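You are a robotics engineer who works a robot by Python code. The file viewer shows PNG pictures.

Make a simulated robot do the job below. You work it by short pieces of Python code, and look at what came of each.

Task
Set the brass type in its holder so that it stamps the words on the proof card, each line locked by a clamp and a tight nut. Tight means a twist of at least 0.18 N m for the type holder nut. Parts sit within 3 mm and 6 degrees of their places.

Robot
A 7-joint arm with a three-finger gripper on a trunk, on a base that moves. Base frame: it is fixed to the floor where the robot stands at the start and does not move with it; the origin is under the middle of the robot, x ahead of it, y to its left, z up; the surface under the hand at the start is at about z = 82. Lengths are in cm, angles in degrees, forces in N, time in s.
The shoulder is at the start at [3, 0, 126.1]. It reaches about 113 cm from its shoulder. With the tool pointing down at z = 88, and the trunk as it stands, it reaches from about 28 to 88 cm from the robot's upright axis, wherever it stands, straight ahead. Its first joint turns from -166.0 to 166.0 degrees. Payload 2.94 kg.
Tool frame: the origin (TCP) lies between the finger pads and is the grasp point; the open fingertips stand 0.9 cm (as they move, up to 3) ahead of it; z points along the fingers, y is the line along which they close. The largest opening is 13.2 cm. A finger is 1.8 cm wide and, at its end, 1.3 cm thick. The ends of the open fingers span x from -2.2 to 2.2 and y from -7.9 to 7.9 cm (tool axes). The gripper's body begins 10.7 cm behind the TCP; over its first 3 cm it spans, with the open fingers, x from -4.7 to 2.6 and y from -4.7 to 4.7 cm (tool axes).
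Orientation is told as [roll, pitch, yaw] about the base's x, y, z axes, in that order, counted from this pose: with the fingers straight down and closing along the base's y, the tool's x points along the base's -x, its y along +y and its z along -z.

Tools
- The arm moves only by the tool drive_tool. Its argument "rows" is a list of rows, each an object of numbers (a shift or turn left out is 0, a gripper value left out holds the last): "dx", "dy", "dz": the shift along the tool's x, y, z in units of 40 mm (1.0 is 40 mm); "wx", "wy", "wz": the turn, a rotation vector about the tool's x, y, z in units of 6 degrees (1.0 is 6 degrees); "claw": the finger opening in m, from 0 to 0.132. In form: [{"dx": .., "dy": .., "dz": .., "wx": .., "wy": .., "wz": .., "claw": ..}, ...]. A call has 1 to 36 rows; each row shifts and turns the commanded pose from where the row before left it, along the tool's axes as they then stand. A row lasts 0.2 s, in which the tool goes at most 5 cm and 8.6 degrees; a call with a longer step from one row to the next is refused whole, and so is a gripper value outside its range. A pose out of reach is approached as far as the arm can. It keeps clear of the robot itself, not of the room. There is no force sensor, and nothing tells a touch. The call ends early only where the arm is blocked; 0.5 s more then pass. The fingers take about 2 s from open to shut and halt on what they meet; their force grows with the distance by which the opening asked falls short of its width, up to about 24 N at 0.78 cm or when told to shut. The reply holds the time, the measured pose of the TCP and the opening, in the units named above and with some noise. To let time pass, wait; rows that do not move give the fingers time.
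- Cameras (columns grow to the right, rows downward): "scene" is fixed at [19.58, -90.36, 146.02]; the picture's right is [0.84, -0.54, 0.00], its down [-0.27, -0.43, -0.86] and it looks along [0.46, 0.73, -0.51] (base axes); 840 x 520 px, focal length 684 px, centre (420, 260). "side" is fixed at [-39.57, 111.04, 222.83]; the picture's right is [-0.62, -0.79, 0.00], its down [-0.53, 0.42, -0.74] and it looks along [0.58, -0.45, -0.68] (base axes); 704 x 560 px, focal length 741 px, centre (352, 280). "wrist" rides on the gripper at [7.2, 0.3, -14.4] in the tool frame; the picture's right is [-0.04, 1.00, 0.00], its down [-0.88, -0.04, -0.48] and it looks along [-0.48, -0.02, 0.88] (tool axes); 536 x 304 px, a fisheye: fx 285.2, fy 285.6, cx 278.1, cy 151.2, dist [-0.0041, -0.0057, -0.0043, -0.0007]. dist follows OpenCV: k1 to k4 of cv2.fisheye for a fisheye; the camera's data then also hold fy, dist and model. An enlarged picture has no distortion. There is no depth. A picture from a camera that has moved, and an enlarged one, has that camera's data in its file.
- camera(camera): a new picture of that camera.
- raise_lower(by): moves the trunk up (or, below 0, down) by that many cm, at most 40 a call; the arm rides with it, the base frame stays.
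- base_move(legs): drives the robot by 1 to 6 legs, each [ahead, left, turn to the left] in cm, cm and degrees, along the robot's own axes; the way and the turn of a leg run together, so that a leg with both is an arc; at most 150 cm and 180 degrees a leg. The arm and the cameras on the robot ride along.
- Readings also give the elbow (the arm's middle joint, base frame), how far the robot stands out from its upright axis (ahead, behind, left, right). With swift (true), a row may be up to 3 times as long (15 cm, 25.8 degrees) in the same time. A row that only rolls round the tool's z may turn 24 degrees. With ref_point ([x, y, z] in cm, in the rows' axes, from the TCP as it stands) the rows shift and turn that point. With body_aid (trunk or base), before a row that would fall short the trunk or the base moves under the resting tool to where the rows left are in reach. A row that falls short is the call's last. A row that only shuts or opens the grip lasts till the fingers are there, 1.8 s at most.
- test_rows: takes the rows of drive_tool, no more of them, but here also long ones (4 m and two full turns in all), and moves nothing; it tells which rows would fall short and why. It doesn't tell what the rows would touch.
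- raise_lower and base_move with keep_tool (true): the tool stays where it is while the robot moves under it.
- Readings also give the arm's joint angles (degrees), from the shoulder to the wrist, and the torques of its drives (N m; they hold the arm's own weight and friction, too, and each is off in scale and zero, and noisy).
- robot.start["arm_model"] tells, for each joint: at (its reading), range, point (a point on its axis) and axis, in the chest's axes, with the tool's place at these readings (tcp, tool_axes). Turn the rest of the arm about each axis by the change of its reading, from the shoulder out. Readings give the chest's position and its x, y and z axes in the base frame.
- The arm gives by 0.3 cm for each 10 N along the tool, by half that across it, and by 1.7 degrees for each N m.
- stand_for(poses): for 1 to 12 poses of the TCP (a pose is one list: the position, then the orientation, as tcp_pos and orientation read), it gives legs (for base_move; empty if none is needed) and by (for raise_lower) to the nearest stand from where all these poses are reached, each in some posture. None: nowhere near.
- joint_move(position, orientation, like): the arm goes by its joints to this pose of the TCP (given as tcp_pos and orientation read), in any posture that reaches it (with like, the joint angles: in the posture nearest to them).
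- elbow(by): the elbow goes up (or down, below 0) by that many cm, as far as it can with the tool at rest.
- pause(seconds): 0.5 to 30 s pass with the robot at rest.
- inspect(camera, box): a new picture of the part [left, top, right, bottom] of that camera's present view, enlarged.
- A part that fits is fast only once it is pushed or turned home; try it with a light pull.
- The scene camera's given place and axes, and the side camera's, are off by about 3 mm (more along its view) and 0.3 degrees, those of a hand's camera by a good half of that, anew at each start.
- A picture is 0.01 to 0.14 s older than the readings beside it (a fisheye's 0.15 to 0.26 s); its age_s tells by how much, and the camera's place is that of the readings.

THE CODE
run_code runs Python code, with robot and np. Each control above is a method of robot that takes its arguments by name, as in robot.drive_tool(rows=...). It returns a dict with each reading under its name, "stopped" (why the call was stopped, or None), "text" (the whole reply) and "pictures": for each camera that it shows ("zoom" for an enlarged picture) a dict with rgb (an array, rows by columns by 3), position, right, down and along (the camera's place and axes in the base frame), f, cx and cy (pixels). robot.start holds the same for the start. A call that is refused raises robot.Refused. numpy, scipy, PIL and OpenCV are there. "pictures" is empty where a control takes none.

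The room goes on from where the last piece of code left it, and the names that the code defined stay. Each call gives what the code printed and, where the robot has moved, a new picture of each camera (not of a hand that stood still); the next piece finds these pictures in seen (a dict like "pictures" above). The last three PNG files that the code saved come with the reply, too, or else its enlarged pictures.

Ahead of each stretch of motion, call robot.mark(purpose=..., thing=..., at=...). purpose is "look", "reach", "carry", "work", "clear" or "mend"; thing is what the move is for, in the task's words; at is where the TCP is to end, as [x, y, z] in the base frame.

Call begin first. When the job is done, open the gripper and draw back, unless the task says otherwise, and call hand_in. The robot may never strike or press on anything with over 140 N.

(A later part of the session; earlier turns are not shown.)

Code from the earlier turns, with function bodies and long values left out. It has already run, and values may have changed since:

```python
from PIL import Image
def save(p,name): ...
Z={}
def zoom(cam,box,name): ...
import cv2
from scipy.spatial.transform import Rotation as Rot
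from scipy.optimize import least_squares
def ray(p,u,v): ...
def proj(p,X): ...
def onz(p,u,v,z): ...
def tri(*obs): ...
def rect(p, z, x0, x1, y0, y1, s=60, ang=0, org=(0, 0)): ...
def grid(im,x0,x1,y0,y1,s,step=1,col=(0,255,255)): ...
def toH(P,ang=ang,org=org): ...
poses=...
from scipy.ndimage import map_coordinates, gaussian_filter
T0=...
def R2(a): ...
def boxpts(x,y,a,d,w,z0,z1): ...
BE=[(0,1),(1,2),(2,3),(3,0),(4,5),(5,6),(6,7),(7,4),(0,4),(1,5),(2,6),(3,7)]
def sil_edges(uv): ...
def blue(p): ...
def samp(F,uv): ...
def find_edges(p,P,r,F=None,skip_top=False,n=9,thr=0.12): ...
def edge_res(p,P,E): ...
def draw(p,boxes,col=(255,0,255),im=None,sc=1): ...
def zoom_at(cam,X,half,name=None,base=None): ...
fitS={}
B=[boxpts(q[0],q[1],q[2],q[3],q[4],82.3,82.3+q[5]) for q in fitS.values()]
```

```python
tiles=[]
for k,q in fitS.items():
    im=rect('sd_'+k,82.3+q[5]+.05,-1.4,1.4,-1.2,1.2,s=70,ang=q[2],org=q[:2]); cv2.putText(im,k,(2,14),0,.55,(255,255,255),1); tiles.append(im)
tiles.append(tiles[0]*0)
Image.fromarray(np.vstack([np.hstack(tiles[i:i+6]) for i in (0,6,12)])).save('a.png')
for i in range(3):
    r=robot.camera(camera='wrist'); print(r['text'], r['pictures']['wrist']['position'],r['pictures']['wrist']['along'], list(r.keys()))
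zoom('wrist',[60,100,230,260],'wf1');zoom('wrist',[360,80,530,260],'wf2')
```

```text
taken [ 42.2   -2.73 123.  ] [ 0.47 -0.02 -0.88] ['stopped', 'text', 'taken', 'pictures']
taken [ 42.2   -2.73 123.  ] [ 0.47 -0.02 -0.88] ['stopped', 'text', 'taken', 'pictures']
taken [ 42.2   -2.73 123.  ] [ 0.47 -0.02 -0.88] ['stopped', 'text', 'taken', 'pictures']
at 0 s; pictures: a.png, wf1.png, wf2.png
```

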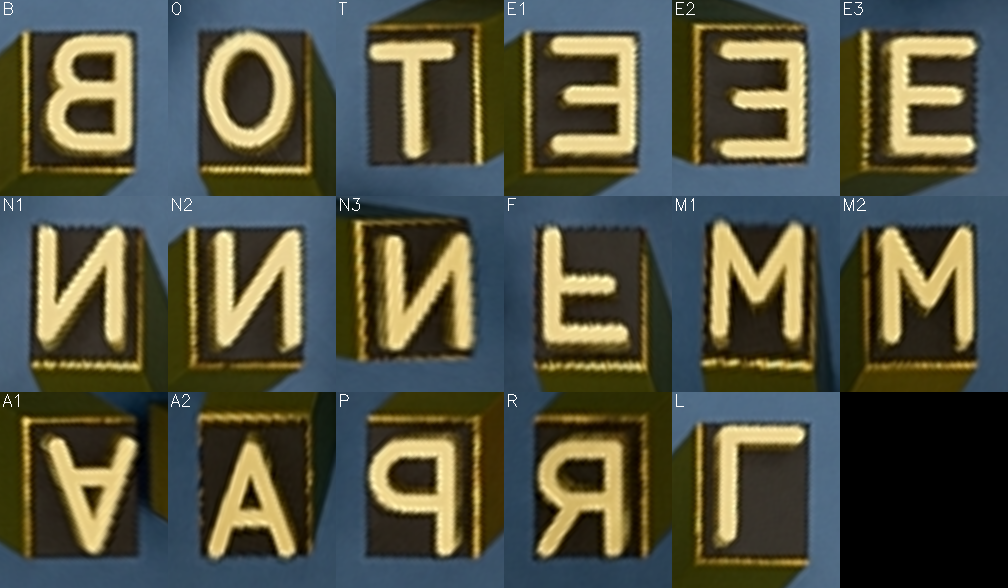

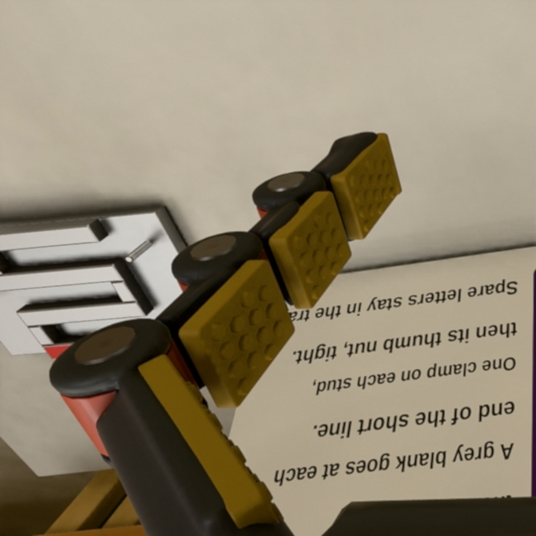

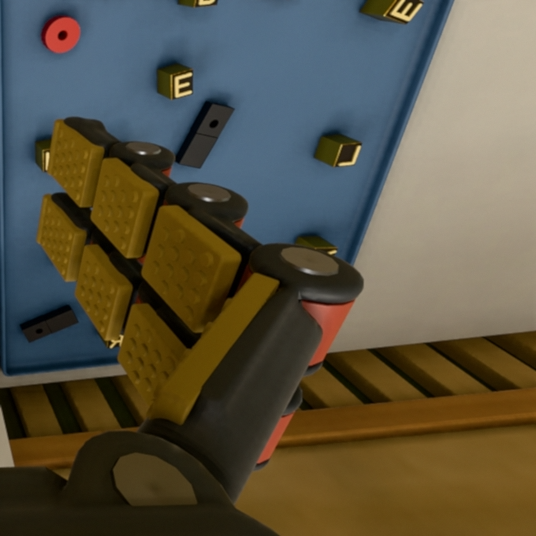

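```python
for k in ('E3','F','A1','L'): fitS[k][2]=(fitS[k][2]+360)%360-180
R0=np.diag([-1.,1,-1])
def Rm(o): return Rot.from_euler('xyz',o,degrees=True).as_matrix()@R0
def pose(r): return np.array(r['tcp_pos'],float),Rm(r['orientation'])
p0,Rs=pose(robot.start)
w=Z['W0']; print('cam in tool',Rs.T@(w['position']-p0),Rs.T@w['right'],Rs.T@w['down'],Rs.T@w['along'])
def ony(p,u,v,y,P=p0,R=Rs):
    o,d=ray(p,u,v); o=R.T@(o-P); d=R.T@d; return o+d*(y-o[1])/d[1]
for a in [('wf1',387,134),('wf1',402,188),('wf1',346,180),('wf1',361,241)]: print('thumb',ony(*a,-6.59))
for a in [('wf2',58,121),('wf2',47,170),('wf2',46,196),('wf2',37,241),('wf2',90,152),('wf2',76,207),('wf2',74,231),('wf2',66,281)]: print('fing',ony(*a,6.59))
zoom('scene',[222,110,302,200],'g2')
zoom('wrist',[130,115,190,185],'wf3');zoom('wrist',[370,92,430,190],'wf4')
```

```text
cam in tool [  7.33   0.24 -14.36] [-0.04  1.    0.  ] [-0.88 -0.04 -0.48] [-0.48 -0.02  0.88]
thumb [ 1.12 -6.59  0.08]
thumb [-0.5  -6.59  0.12]
thumb [ 1.12 -6.59 -2.41]
thumb [-0.4  -6.59 -2.56]
fing [1.93 6.59 1.18]
fing [0.11 6.59 1.45]
fing [-0.75  6.59  1.2 ]
fing [-2.67  6.59  1.37]
fing [ 1.86  6.59 -1.3 ]
fing [ 0.04  6.59 -1.1 ]
fing [-0.69  6.59 -1.26]
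fing [-2.45  6.59 -1.37]
at 0 s; pictures: g2.png, wf3.png, wf4.png
```

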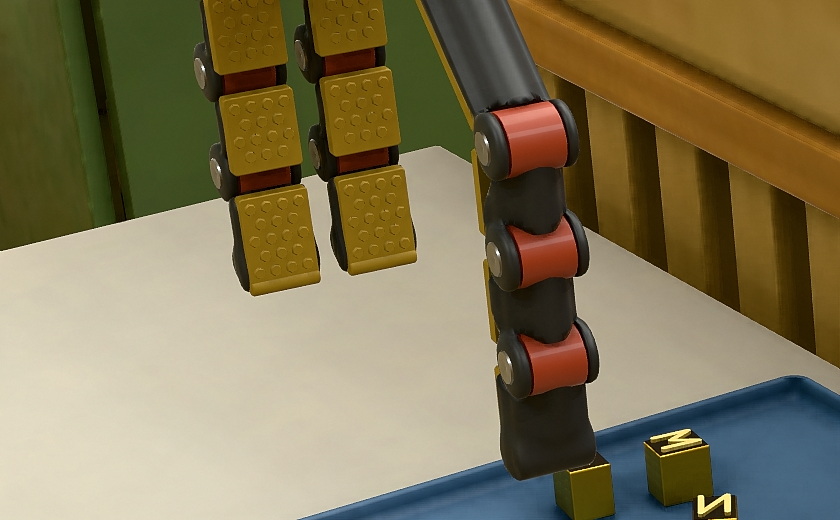

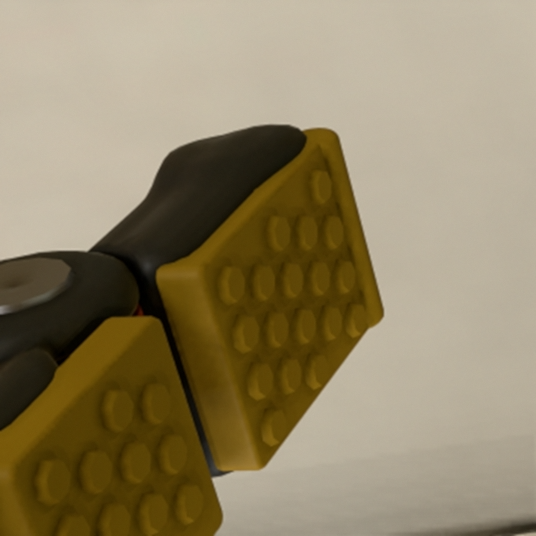

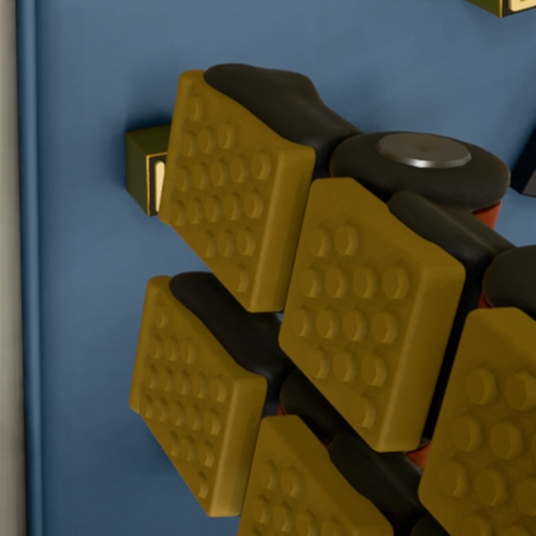

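```python
def blue(p):
    if '_bl' not in p:
        im=np.asarray(p['rgb']).astype(float)
        p['_bl']=gaussian_filter((im[...,2]-0.9*im[...,0])/100,0.8)
    return p['_bl']
ZT=82.3
O0={'b1':(79.6,34.4,60,2,.8,1.8),'b2':(72.5,24.0,-3,2,.8,1.8),'cA':(57.4,26.0,-10,5.3,1.8,.9),'cB':(43.6,37.5,90,5.3,1.8,.9),'cC':(77.2,16.4,120,5.3,1.8,.9)}
def fitbox(p,q,rs=(10,6,3,3),pri=None,z0=ZT):
    q=np.array(q,float); pri=q[3:].copy() if pri is None else pri
    f=lambda q: boxpts(q[0],q[1],q[2],q[3],q[4],z0,z0+q[5])
    for r in rs:
        E=find_edges(p,f(q),r,thr=.06)
        s=least_squares(lambda q:np.r_[edge_res(p,f(q),E),(q[3:]-pri)*3],q,loss='soft_l1',f_scale=.5);q=s.x
    return q,len(E),round(np.median(np.abs(s.fun)),2)
ims=[]
for k,q in O0.items():
    p=zoom_at('side',[q[0],q[1],83.],46,'sd_'+k); zoom_at('scene',[q[0],q[1],83.],43,'sc_'+k)
    q,n,e=fitbox(p,q,(14,8,4,3)); fitS[k]=q; print(k,q,n,e)
    im=draw(p,[boxpts(q[0],q[1],q[2],q[3],q[4],ZT,ZT+q[5])]); ims.append(cv2.resize(im[180:380,252:452],None,fx=2,fy=2))
for k in T0:
    q,n,e=fitbox(Z['sd_'+k],fitS[k],(3,3),np.array([2,1.6,2.05])); fitS[k]=q; print(k,q,n,e)
Image.fromarray(np.vstack([np.hstack(ims[:3]),np.hstack(ims[3:]+[ims[0]*0])])).save('a.png')
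for k,(u,v) in dict(cA=(175,153),cB=(189,467)).items():
    h=onz('s2',u,v,ZT+fitS[k][5]); print(k,R2(-fitS[k][2])@(h[:2]-fitS[k][:2]))
h=onz('s1',269.5,133.5,ZT+fitS['cC'][5]); print('cC',R2(-fitS['cC'][2])@(h[:2]-fitS['cC'][:2]))
```

```text
b1 [80.   34.   56.38  2.01  0.82  1.9 ] 54 0.22
b2 [72.79 23.74 -8.79  1.99  0.78  1.91] 54 0.04
cA [ 57.5   25.98 -15.09   5.37   1.97   0.93] 54 0.24
cB [43.58 37.35 89.09  5.2   2.01  0.89] 52 0.63
cC [ 77.3   16.04 118.2    5.14   1.97   0.94] 54 0.2
B [46.18 22.18  3.05  1.97  1.57  2.05] 54 0.07
O [ 44.38  15.73 -73.7    2.     1.56   2.04] 54 0.2
T [  41.62   23.79 -161.59    1.97    1.55    2.1 ] 54 0.08
E1 [52.72 22.07 15.07  1.96  1.58  2.04] 54 0.04
E2 [47.96 36.32 70.55  1.96  1.6   2.04] 54 0.08
E3 [  64.72   16.44 -154.92    1.96    1.58    2.04] 54 0.11
N1 [ 59.09  18.83 -65.76   2.01   1.56   2.02] 54 0.13
N2 [58.48 13.17  8.05  1.96  1.58  2.05] 54 0.12
N3 [71.24 32.1  63.67  1.91  1.62  2.04] 53 0.24
F [ 62.74  21.13 119.65   1.98   1.55   2.06] 54 0.05
M1 [ 69.1   16.31 -48.76   2.12   1.51   1.92] 53 0.21
M2 [72.53 38.22 -1.62  1.98  1.57  2.03] 54 0.13
A1 [ 68.9   38.91 -91.12   1.97   1.58   2.04] 53 0.09
A2 [ 75.99  28.4  160.31   1.96   1.56   2.08] 52 0.18
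P [ 66.73  21.   185.76   1.97   1.57   2.05] 54 0.05
R [ 78.26  22.29 186.55   1.97   1.56   2.05] 54 0.1
L [  59.1    37.04 -175.24    1.97    1.55    2.06] 54 0.05
cA [-1.2  -0.01]
cB [-1.11  0.01]
cC [-1.11  0.02]
at 0 s; pictures: a.png
```

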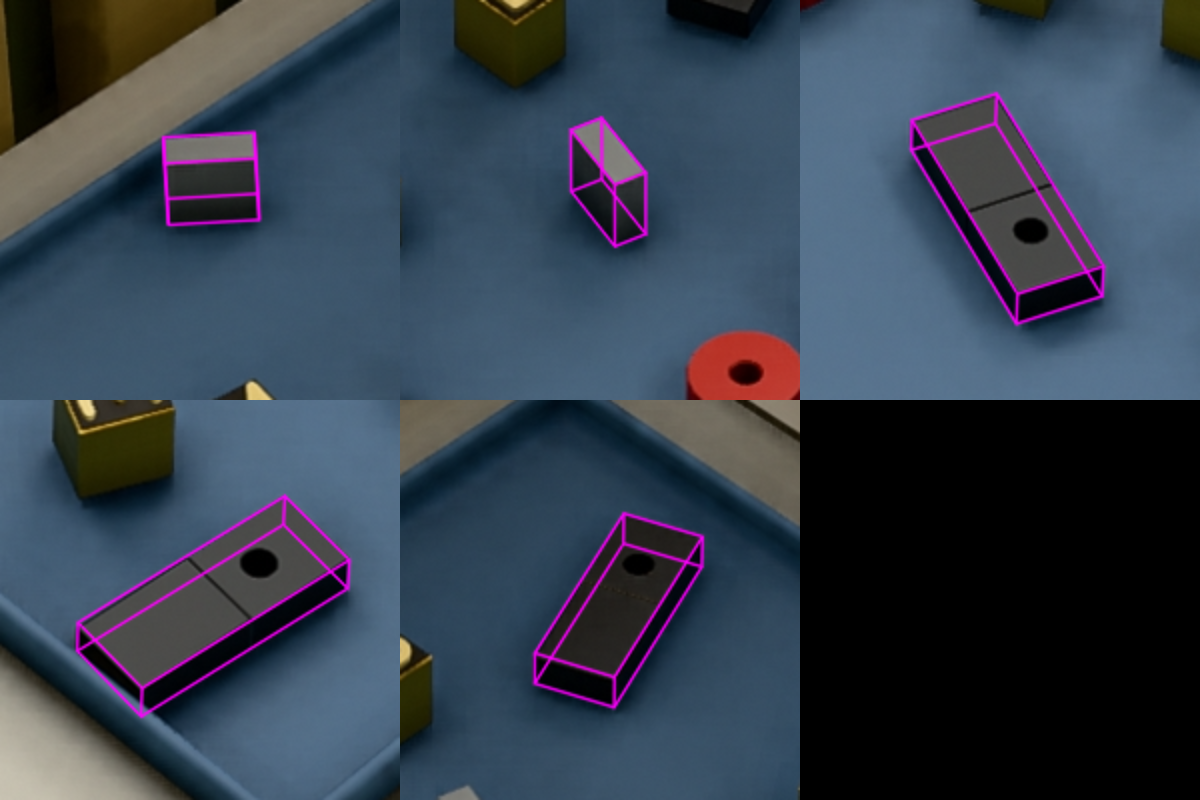

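```python
zoom('side',[90,270,230,420],'wl');zoom('scene',[230,20,400,180],'wl2');zoom('side',[470,70,550,140],'wl3')
```

```text
at 0 s; pictures: wl.png, wl2.png, wl3.png
```

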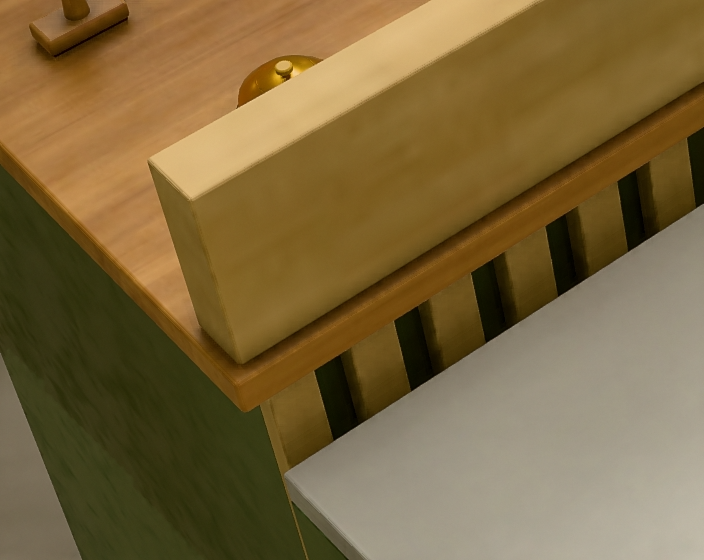

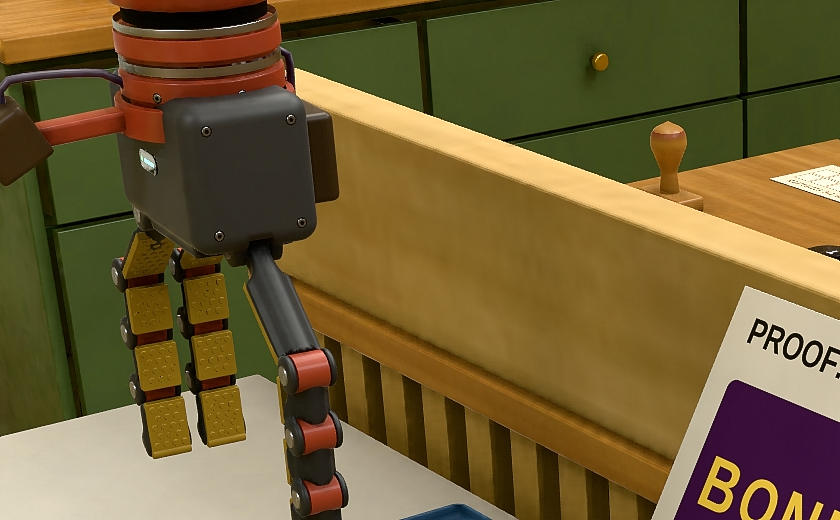

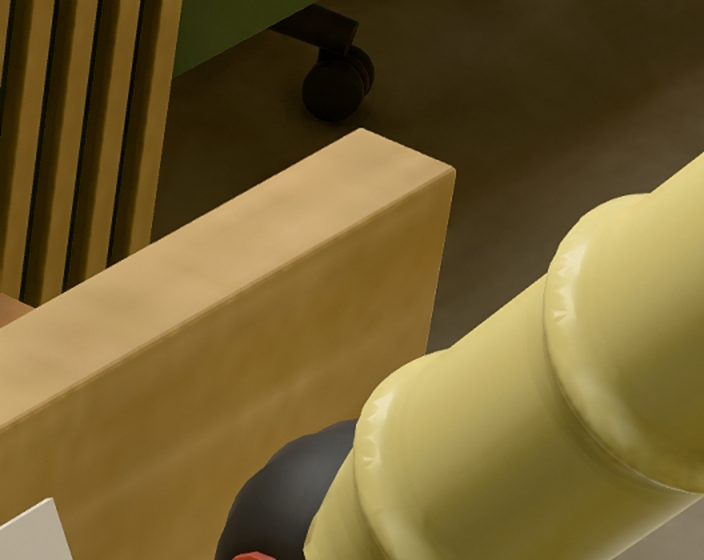

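```python
def line2(a,b):
    N=[];D=[]
    for (p,u1,v1,u2,v2) in (a,b):
        o,d1=ray(p,u1,v1);_,d2=ray(p,u2,v2);n=np.cross(d1,d2);n/=np.linalg.norm(n);N.append(n);D.append(n@o)
    return [np.linalg.solve(np.array(N+[[0,1,0]]),D+[y]) for y in (34,10)]
print('board top front',line2(('wl',192,200,541,0),('wl2',340,112,840,275)))
print('board foot',line2(('wl',242,364,704,82),('wl2',305,283,670,462)))
print('counter lip low',line2(('wl',246,411,704,128),('wl2',312,324,655,505)))
print('table back', onz('wl',286,473,82),onz('wl',704,205,82), onz('wl2',258,375,82), onz('wl2',515,518,82))
def poly(x,y,a,d,w): return boxpts(x,y,a,d,w,0,0)[:4,:2]
def segd(p,a,b):
    t=np.clip((p-a)@(b-a)/((b-a)@(b-a)),0,1); return np.linalg.norm(p-a-t*(b-a))
def pdist(A,B):
    if cv2.intersectConvexConvex(A.astype(np.float32),B.astype(np.float32))[0]>1e-6: return -1
    return min(min(segd(p,Q[i],Q[(i+1)%4]) for p in P for i in range(4)) for P,Q in ((A,B),(B,A)))
def foot(x,y,psi,op):
    ty=R2(psi)@[0,1]; c=np.array([x,y])
    return [poly(*(c+ty*(op/2+.65)),psi,4.4,1.3),poly(*(c-ty*(op/2+.65)),psi,1.8,1.3)]
def clear(k,psi,left,op=2.8):
    q=fitS[k]; F=foot(q[0],q[1],psi,op)
    return min((min(pdist(f,poly(*fitS[j][:5])) for f in F),j) for j in left if j!=k)
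order=['B','O','N2','N1','E1','b2','E2','T','E3','F','b1','M1','A1','M2','A2','N3']
left=[k for k in fitS if k[0]!='c']
wrap=lambda a:(a+180)%360-180
for k in order:
    th=fitS[k][2]; print(k,[(round(wrap(ps)),np.round(clear(k,ps,left)[0],2),clear(k,ps,left)[1]) for ps in (th-90,th+90)]); left.remove(k)
```

```text
board top front [array([ 86.01,  34.  , 106.43]), array([ 87.24,  10.  , 107.83])]
board foot [array([88.37, 34.  , 89.01]), array([90.38, 10.  , 89.61])]
counter lip low [array([87.08, 34.  , 86.26]), array([89.28, 10.  , 86.57])]
table back [79.6  81.49 82.  ] [83.26 47.46 82.  ] [78.2  79.07 82.  ] [82.83 41.77 82.  ]
B [(-87, np.float64(0.76), 'T'), (93, np.float64(0.61), 'T')]
O [(-164, np.float64(5.02), 'T'), (16, np.float64(5.0), 'T')]
N2 [(-82, np.float64(2.19), 'N1'), (98, np.float64(3.17), 'N1')]
N1 [(-156, np.float64(1.39), 'E3'), (24, np.float64(1.21), 'F')]
E1 [(-75, np.float64(5.76), 'F'), (105, np.float64(6.02), 'F')]
b2 [(-99, np.float64(1.77), 'R'), (81, np.float64(1.77), 'R')]
E2 [(-19, np.float64(7.13), 'L'), (161, np.float64(8.39), 'L')]
T [(108, np.float64(17.25), 'F'), (-72, np.float64(16.73), 'F')]
E3 [(115, np.float64(0.33), 'M1'), (-65, np.float64(0.2), 'M1')]
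F [(30, np.float64(1.28), 'P'), (-150, np.int64(-1), 'P')]
b1 [(-34, np.float64(3.19), 'A2'), (146, np.float64(3.19), 'A2')]
M1 [(-139, np.float64(1.4), 'P'), (41, np.float64(1.18), 'P')]
A1 [(179, np.float64(0.44), 'M2'), (-1, np.float64(1.3), 'M2')]
M2 [(-92, np.float64(3.69), 'N3'), (88, np.float64(2.75), 'N3')]
A2 [(70, np.float64(2.15), 'N3'), (-110, np.float64(2.3), 'N3')]
N3 [(-26, np.float64(8.07), 'P'), (154, np.float64(7.74), 'R')]
at 0 s; pictures: none, as the robot has not moved
```

```python
order=['M1','A1','M2','A2','N1','b2','E3','T','E1','F','b1','B','O','N2','N3','E2']
left=[k for k in fitS if k[0]!='c']
for k in order:
    th=fitS[k][2]; print(k,[(round(wrap(ps)),round(float(clear(k,ps,left)[0]),2),clear(k,ps,left)[1]) for ps in (th-90,th+90)]); left.remove(k)
robot.mark(purpose='reach',thing='brass type M',at=[58.5,-12,108.6])
r=robot.base_move(legs=[[9,-9,0]]); print(r['text']); last=r
```

```text
M1 [(-139, 1.32, 'E3'), (41, 0.07, 'E3')]
A1 [(179, 0.44, 'M2'), (-1, 1.3, 'M2')]
M2 [(-92, 3.69, 'N3'), (88, 2.75, 'N3')]
A2 [(70, 2.15, 'N3'), (-110, 2.3, 'N3')]
N1 [(-156, 1.39, 'E3'), (24, 1.21, 'F')]
b2 [(-99, 1.77, 'R'), (81, 1.77, 'R')]
E3 [(115, 1.81, 'P'), (-65, 0.58, 'P')]
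T [(108, 1.11, 'B'), (-72, 0.29, 'B')]
E1 [(-75, 2.72, 'B'), (105, 2.47, 'B')]
F [(30, 1.28, 'P'), (-150, -1.0, 'P')]
b1 [(-34, 5.38, 'N3'), (146, 4.3, 'N3')]
B [(-87, 4.25, 'O'), (93, 3.0, 'O')]
O [(-164, 10.15, 'N2'), (16, 11.4, 'N2')]
N2 [(-82, 6.65, 'P'), (98, 7.44, 'P')]
N3 [(-26, 8.07, 'P'), (154, 7.74, 'R')]
E2 [(-19, 7.13, 'L'), (161, 8.39, 'L')]
time_s: 1.8
tcp_pos: [58.53, -12.09, 108.65]
orientation: [0.0, 0.2, 0.0]
gripper_width: 13.18
joint angles: [3.8, 4.6, 26.9, 109.7, -0.1, 38.8, -3.7]
joint torques: [1.14, -16.13, -24.65, -7.47, 0.4, -0.26, 0.09]
elbow: [28.93, -10.29, 165.17]
trunk travel left (down, up): [-32.5, 21.5]
robot x, y, heading: [8.88, -9.05, -0.1]
stands out: [55.1, 28.6, 27.4, 27.0]
chest position: [9.61, -9.0, 126.07]
chest axes: [[1.0, 0.0002, -0.0045], [-0.0002, 1.0, -0.0003], [0.0045, 0.0003, 1.0]]
at 2 s; pictures: scene, wrist, side
```

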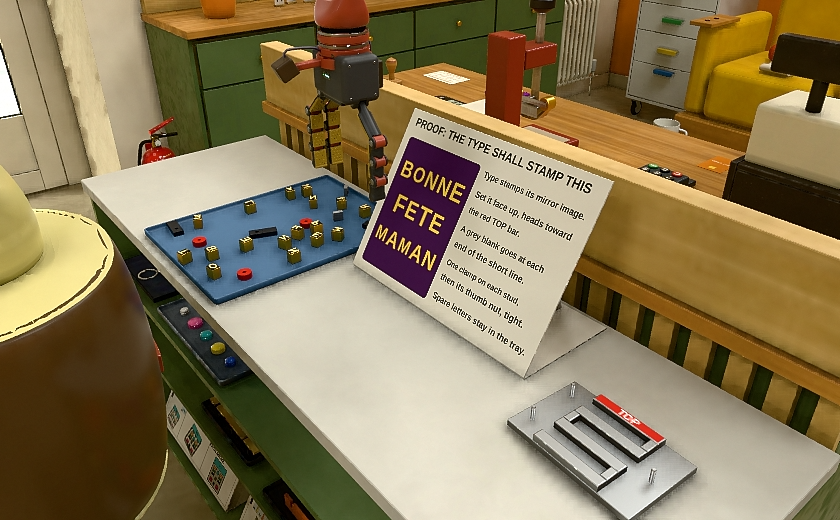

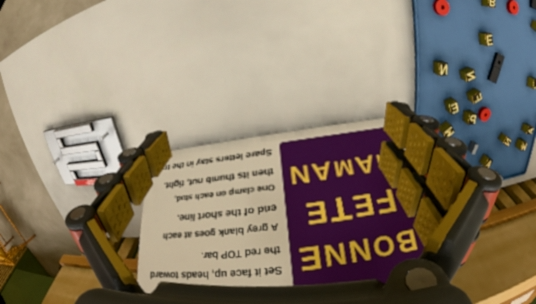

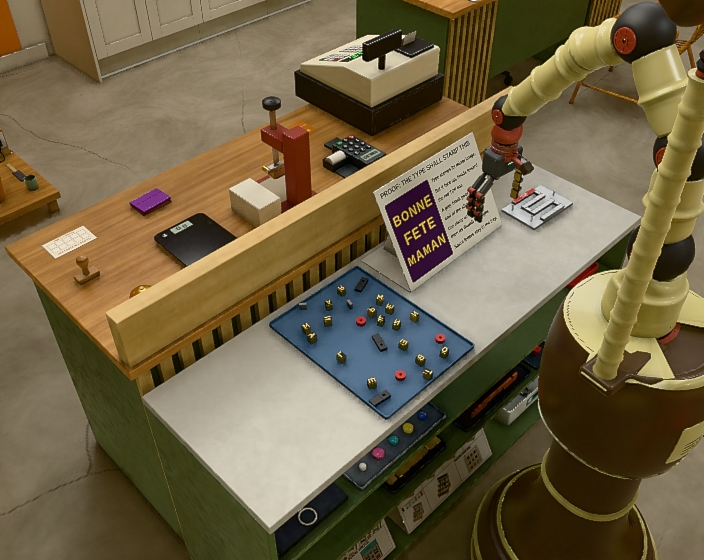

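```python
SH={}   # wrist shots: name -> (reading pos, reading R)
def wz(box,name,r=None):
    z=robot.inspect(camera='wrist',box=[int(b) for b in box])['pictures']['zoom']; Z[name]=z; save(z,name+'.png'); return z
wz([40,105,130,195],'w1h'); wz([425,0,536,130],'w1t')
zoom('scene',[240,25,320,135],'wl4'); zoom('side',[490,175,590,245],'hs1'); zoom('scene',[295,0,405,205],'g3'); zoom('side',[455,120,555,225],'g4')
for n in ('w1h','w1t','wl4'): save(Z[n],n+'.png')
print(seen['wrist']['position'],Z['w1h']['position'],last['tcp_pos'])
p1,R1=pose(last); w=seen['wrist']; print(R1.T@(w['position']-p1),np.round(R1.T@w['right'],4).tolist(),np.round(R1.T@w['along'],4).tolist())
w=Z['W0']; print(Rs.T@(w['position']-p0),np.round(Rs.T@w['right'],4).tolist(),np.round(Rs.T@w['along'],4).tolist())
```

```text
[ 51.39 -11.72 122.94] [ 51.39 -11.72 122.94] [58.53, -12.09, 108.65]
[  7.19   0.37 -14.26] [-0.0431, 0.9991, 0.0022] [-0.4748, -0.0225, 0.8798]
[  7.33   0.24 -14.36] [-0.0433, 0.9991, 0.0017] [-0.4751, -0.0221, 0.8796]
at 2 s; pictures: w1h.png, w1t.png, wl4.png
```

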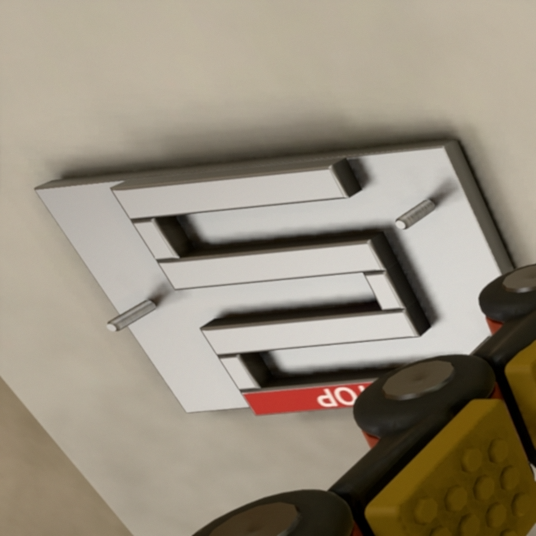

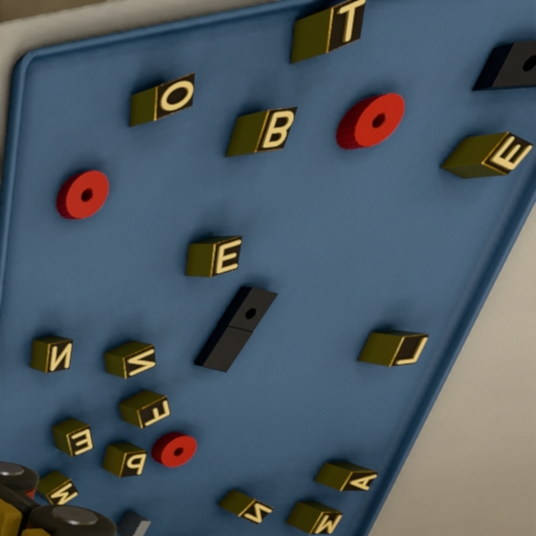

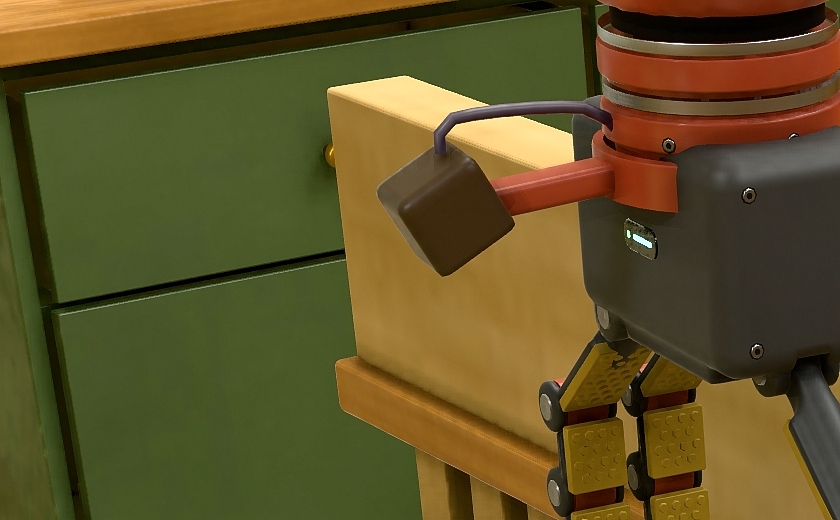

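```python
print(tri(('wl',192,200),('wl4',328,89)),tri(('wl',241,384),('wl4',336,362)))
from scipy.interpolate import CubicSpline
def Ry(psi): return Rm([0,0,psi])
def yaw_of(R): return np.degrees(np.arctan2(-R[1,0],-R[0,0]))
def round_poly(W,rad):
    W=[np.array(w,float) for w in W]; pts=[W[0]]
    rad=[rad]*len(W) if np.isscalar(rad) else [0]+list(rad)+[0]
    for i in range(1,len(W)-1):
        a,b,c=W[i-1],W[i],W[i+1]; la,lc=np.linalg.norm(a-b),np.linalg.norm(c-b)
        ra=min(rad[i],la*(.5 if i>1 else .6)); rc=min(rad[i],lc*(.5 if i<len(W)-2 else .6))
        s,e=b+(a-b)/la*ra,b+(c-b)/lc*rc
        pts+= [(1-t)**2*s+2*t*(1-t)*b+t*t*e for t in np.linspace(0,1,25)]
    pts.append(W[-1]); pts=np.array(pts); s=np.r_[0,np.cumsum(np.linalg.norm(np.diff(pts,axis=0),axis=1))]
    keep=np.r_[True,np.diff(s)>1e-9]; return pts[keep],s[keep]
def smooth(x): x=np.clip(x,0,1); return x*x*(3-2*x)
def ramp(x,e=.2):
    x=np.clip(x,0,1); v=1/(1-e)
    return np.where(x<e,v*x*x/(2*e),np.where(x>1-e,1-v*(1-x)**2/(2*e),v*(x-e/2)))
def plan(W,R_a,psi0,psi1,R_b=None,rad=10,s0=0,s1=0,vmax=4.7,acc=1.3,wmax=8.2):
    """poses along a rounded polyline; the yaw turns between s0 from the start and s1 before the end"""
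    pts,s=round_poly(W,rad); L=s[-1]; n=600; ss=np.linspace(0,L,n)
    P=np.stack([np.interp(ss,s,pts[:,i]) for i in range(3)],1)
    R_b=Ry(psi1) if R_b is None else R_b
    Ea=Rot.from_matrix(Ry(psi0).T@R_a).as_rotvec(); Eb=Rot.from_matrix(Ry(psi1).T@R_b).as_rotvec()
    fr=lambda x: ramp((x-s0)/(L-s0-s1),.12)
    dps=np.abs(np.gradient(fr(ss),ss))*(abs(psi1-psi0)+np.degrees(np.linalg.norm(Eb-Ea)))
    T=np.gradient(P,ss,axis=0); kap=np.linalg.norm(np.gradient(T,ss,axis=0),axis=1)
    v=np.minimum(np.minimum(vmax,wmax/np.maximum(dps,1e-6)),np.sqrt(1.6*acc/np.maximum(kap,1e-6))); v[0]=v[-1]=0; ds=L/(n-1)
    for i in range(1,n): v[i]=min(v[i],np.sqrt(v[i-1]**2+2*acc*ds))
    for i in range(n-2,-1,-1): v[i]=min(v[i],np.sqrt(v[i+1]**2+2*acc*ds))
    t=np.r_[0,np.cumsum(2*ds/(v[1:]+v[:-1]))]; N=int(np.ceil(t[-1])); sk=np.interp(np.linspace(0,t[-1],N+1),t,ss)
    out=[]
    for x in sk:
        f=float(fr(x)); out.append((np.array([np.interp(x,ss,P[:,i]) for i in range(3)]),Ry(psi0+f*(psi1-psi0))@Rot.from_rotvec(Ea+f*(Eb-Ea)).as_matrix(),x))
    return out
def torows(path,claws=None):
    rows=[]
    for i in range(1,len(path)):
        (pa,Ra),(pb,Rb)=path[i-1][:2],path[i][:2]
        d=Ra.T@(pb-pa)/4; w=np.degrees(Rot.from_matrix(Ra.T@Rb).as_rotvec())/6
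        row=dict(zip(('dx','dy','dz','wx','wy','wz'),[float(v) for v in np.r_[d,w]]))
        if claws and i in claws: row['claw']=claws[i]/100
        rows.append(row)
    return rows
q=fitS['M1']
path=plan([p1,[60,10,104],[q[0]-.25,q[1],97],[q[0]-.25,q[1],91.5]],R1,0,-137,rad=[14,4],s1=2)
rows=torows(path,{1:2.9}); print(len(rows)); print(robot.test_rows(rows=rows)['text'])
for P,R,x in path: print(P,round(yaw_of(R)),P+R@[9.5,0,-14.4])
```

```text
(array([ 81.11,  81.69, 105.45]), [0.46, 0.46]) (array([79.99, 82.38, 90.41]), [0.46, 0.46])
21
every row is in reach
[ 58.53 -12.09 108.65] 0 [ 49.08 -12.09 123.08]
[ 58.57 -11.47 108.52] 0 [ 49.12 -11.44 122.95]
[ 58.7   -9.6  108.13] -3 [ 49.26  -9.1  122.56]
[ 58.84  -7.36 107.65] -11 [ 49.56  -5.58 122.08]
[ 58.97  -5.46 107.25] -19 [ 50.03  -2.38 121.68]
[ 59.1   -3.56 106.85] -27 [ 50.68   0.75 121.28]
[ 59.24  -1.66 106.44] -35 [ 51.51   3.79 120.87]
[ 59.43   0.22 106.  ] -43 [ 52.55   6.71 120.43]
[ 59.68   2.09 105.53] -51 [ 53.78   9.49 119.95]
[ 60.     3.94 105.01] -60 [ 55.2   12.1  119.43]
[ 60.4    5.75 104.44] -68 [ 56.8   14.52 118.85]
[ 60.9    7.52 103.8 ] -76 [ 58.57  16.71 118.22]
[ 61.54   9.21 103.09] -84 [ 60.53  18.64 117.51]
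[ 62.34  10.79 102.29] -92 [ 62.67  20.27 116.7 ]
[ 63.35  12.18 101.38] -100 [ 65.02  21.52 115.79]
[ 64.59  13.28 100.37] -108 [ 67.56  22.29 114.78]
[65.92 14.23 99.32] -116 [ 70.14  22.73 113.72]
[67.19 15.13 98.15] -124 [ 72.56  22.96 112.55]
[68.28 15.9  96.49] -133 [ 74.69  22.9  110.89]
[68.84 16.31 94.05] -137 [ 75.77  22.8  108.45]
[68.85 16.31 92.14] -137 [ 75.8   22.79 106.54]
[68.85 16.31 91.5 ] -137 [ 75.8   22.79 105.9 ]
at 2 s; pictures: scene, wrist, side
```

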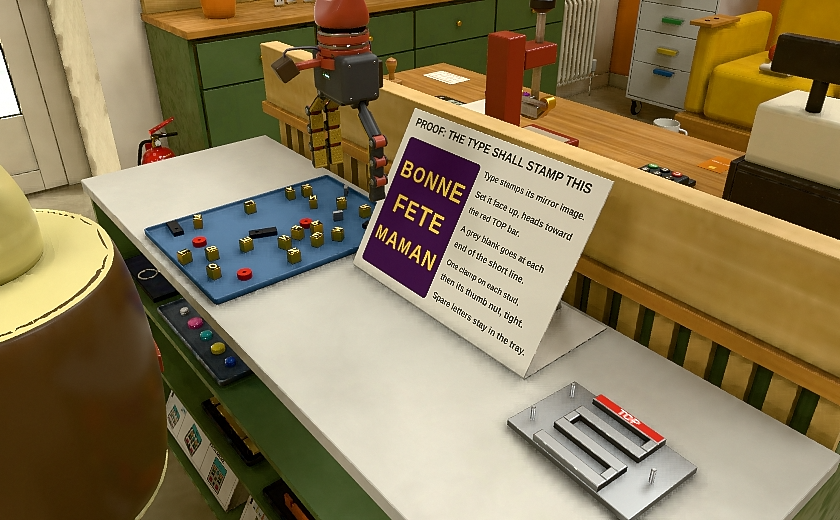

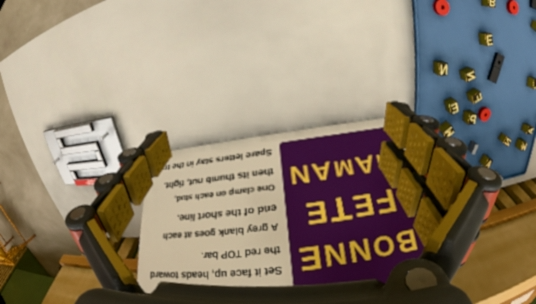

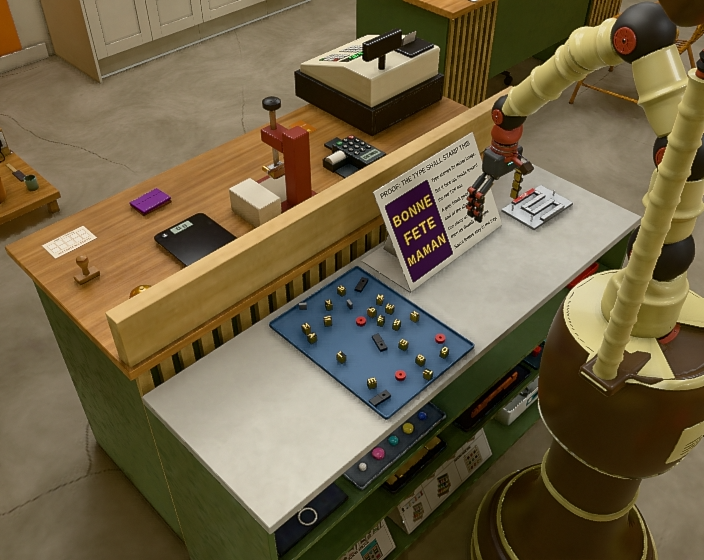

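```python
LOG=[]
def drive(rows,**k):
    global last
    r=robot.drive_tool(rows=rows,**k); last=r; LOG.append(r)
    print('t',r['time_s'],'tcp',r['tcp_pos'],r['orientation'],'w',r['gripper_width'],'stop',r['stopped'],'| J',r['joint angles'],'| T',r['joint torques'])
    return r
robot.mark(purpose='reach',thing='brass type M',at=[68.85,16.3,86.5])
r=drive(rows); print(r['text']); print(r['pictures'].keys())
```

```text
t 7.3 tcp [68.83, 16.37, 91.73] [-0.1, 0.1, -136.9] w 2.94 stop None | J [-23.9, 35.3, 28.0, 82.5, 0.3, 33.9, 160.6] | T [0.4, -26.23, -29.19, -7.13, 0.01, -0.1, 0.15]
time_s: 7.3
tcp_pos: [68.83, 16.37, 91.73]
orientation: [-0.1, 0.1, -136.9]
gripper_width: 2.94
joint angles: [-23.9, 35.3, 28.0, 82.5, 0.3, 33.9, 160.6]
joint torques: [0.4, -26.23, -29.19, -7.13, 0.01, -0.1, 0.15]
elbow: [43.69, 5.22, 150.69]
joints allow a turn about the tool's z of: [10.0, -330.0]
trunk travel left (down, up): [-32.5, 21.5]
robot x, y, heading: [8.86, -9.04, -0.1]
stands out: [67.7, 28.6, 32.4, 27.0]
chest position: [9.51, -8.73, 126.06]
chest axes: [[1.0, 0.0003, -0.0052], [-0.0003, 1.0, -0.0029], [0.0052, 0.0029, 1.0]]
dict_keys([])
at 7 s; pictures: scene, wrist, side
```

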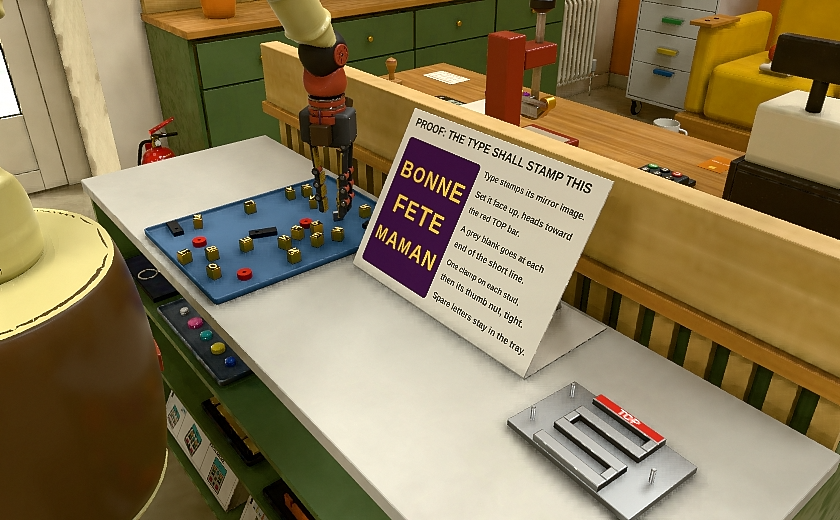

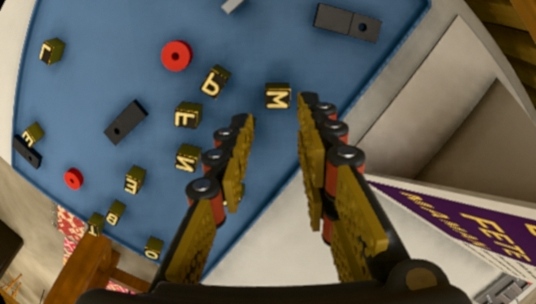

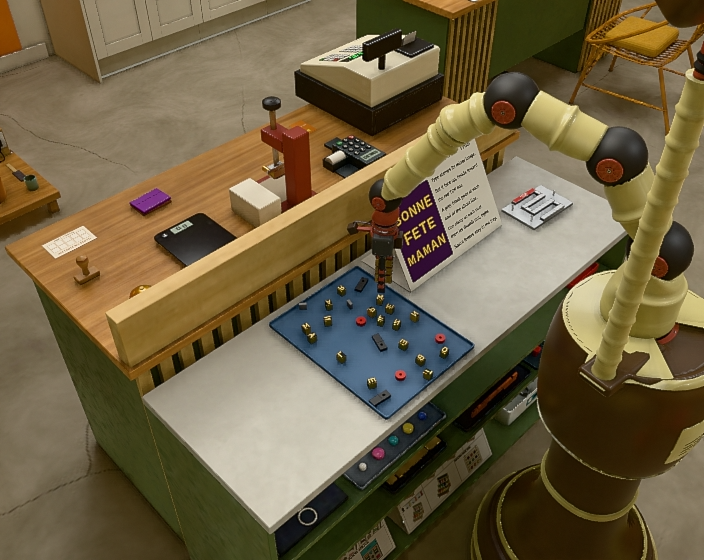

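```python
p2,R2_=pose(last); Z['W2']=robot.camera(camera='wrist')['pictures']['wrist']; w=Z['W2']
print(R2_.T@(w['position']-p2),np.round(R2_.T@w['right'],4).tolist(),np.round(R2_.T@w['along'],4).tolist())
wz([140,30,260,190],'w2b'); wz([290,0,400,70],'w2c'); wz([0,20,160,260],'w2d')
wz([220,60,340,180],'w2a')
zoom('scene',[290,175,400,245],'g5'); zoom('side',[350,262,420,322],'g6')
```

```text
[  7.11   0.24 -14.25] [-0.0443, 0.999, 0.0003] [-0.4767, -0.0214, 0.8789]
at 7 s; pictures: w2a.png, g5.png, g6.png
```

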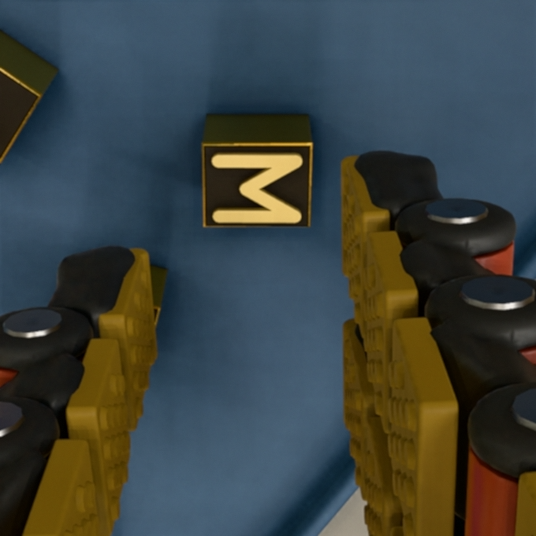

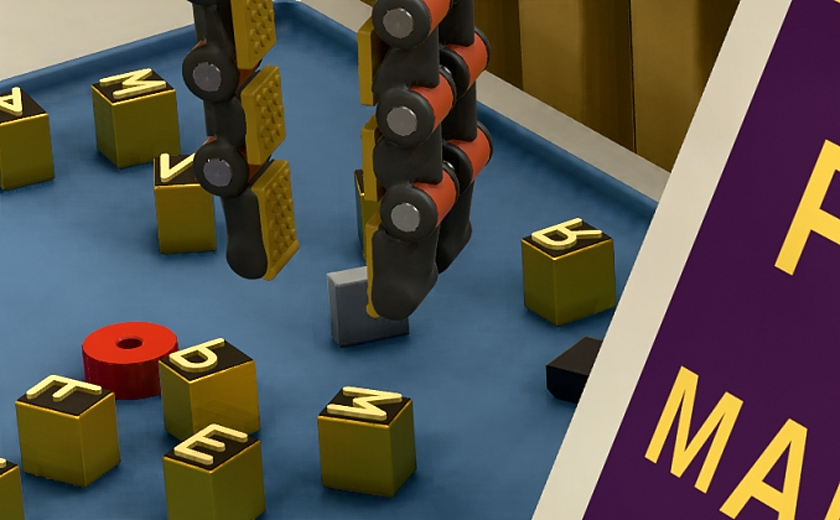

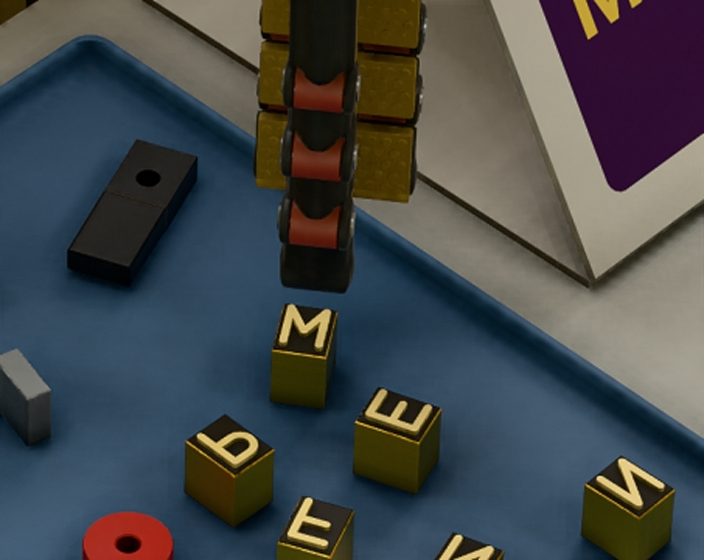

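```python
for n in ('w2b','w2c','w2d'): save(Z[n],n+'.png')
```

```text
at 7 s; pictures: w2b.png, w2c.png, w2d.png
```

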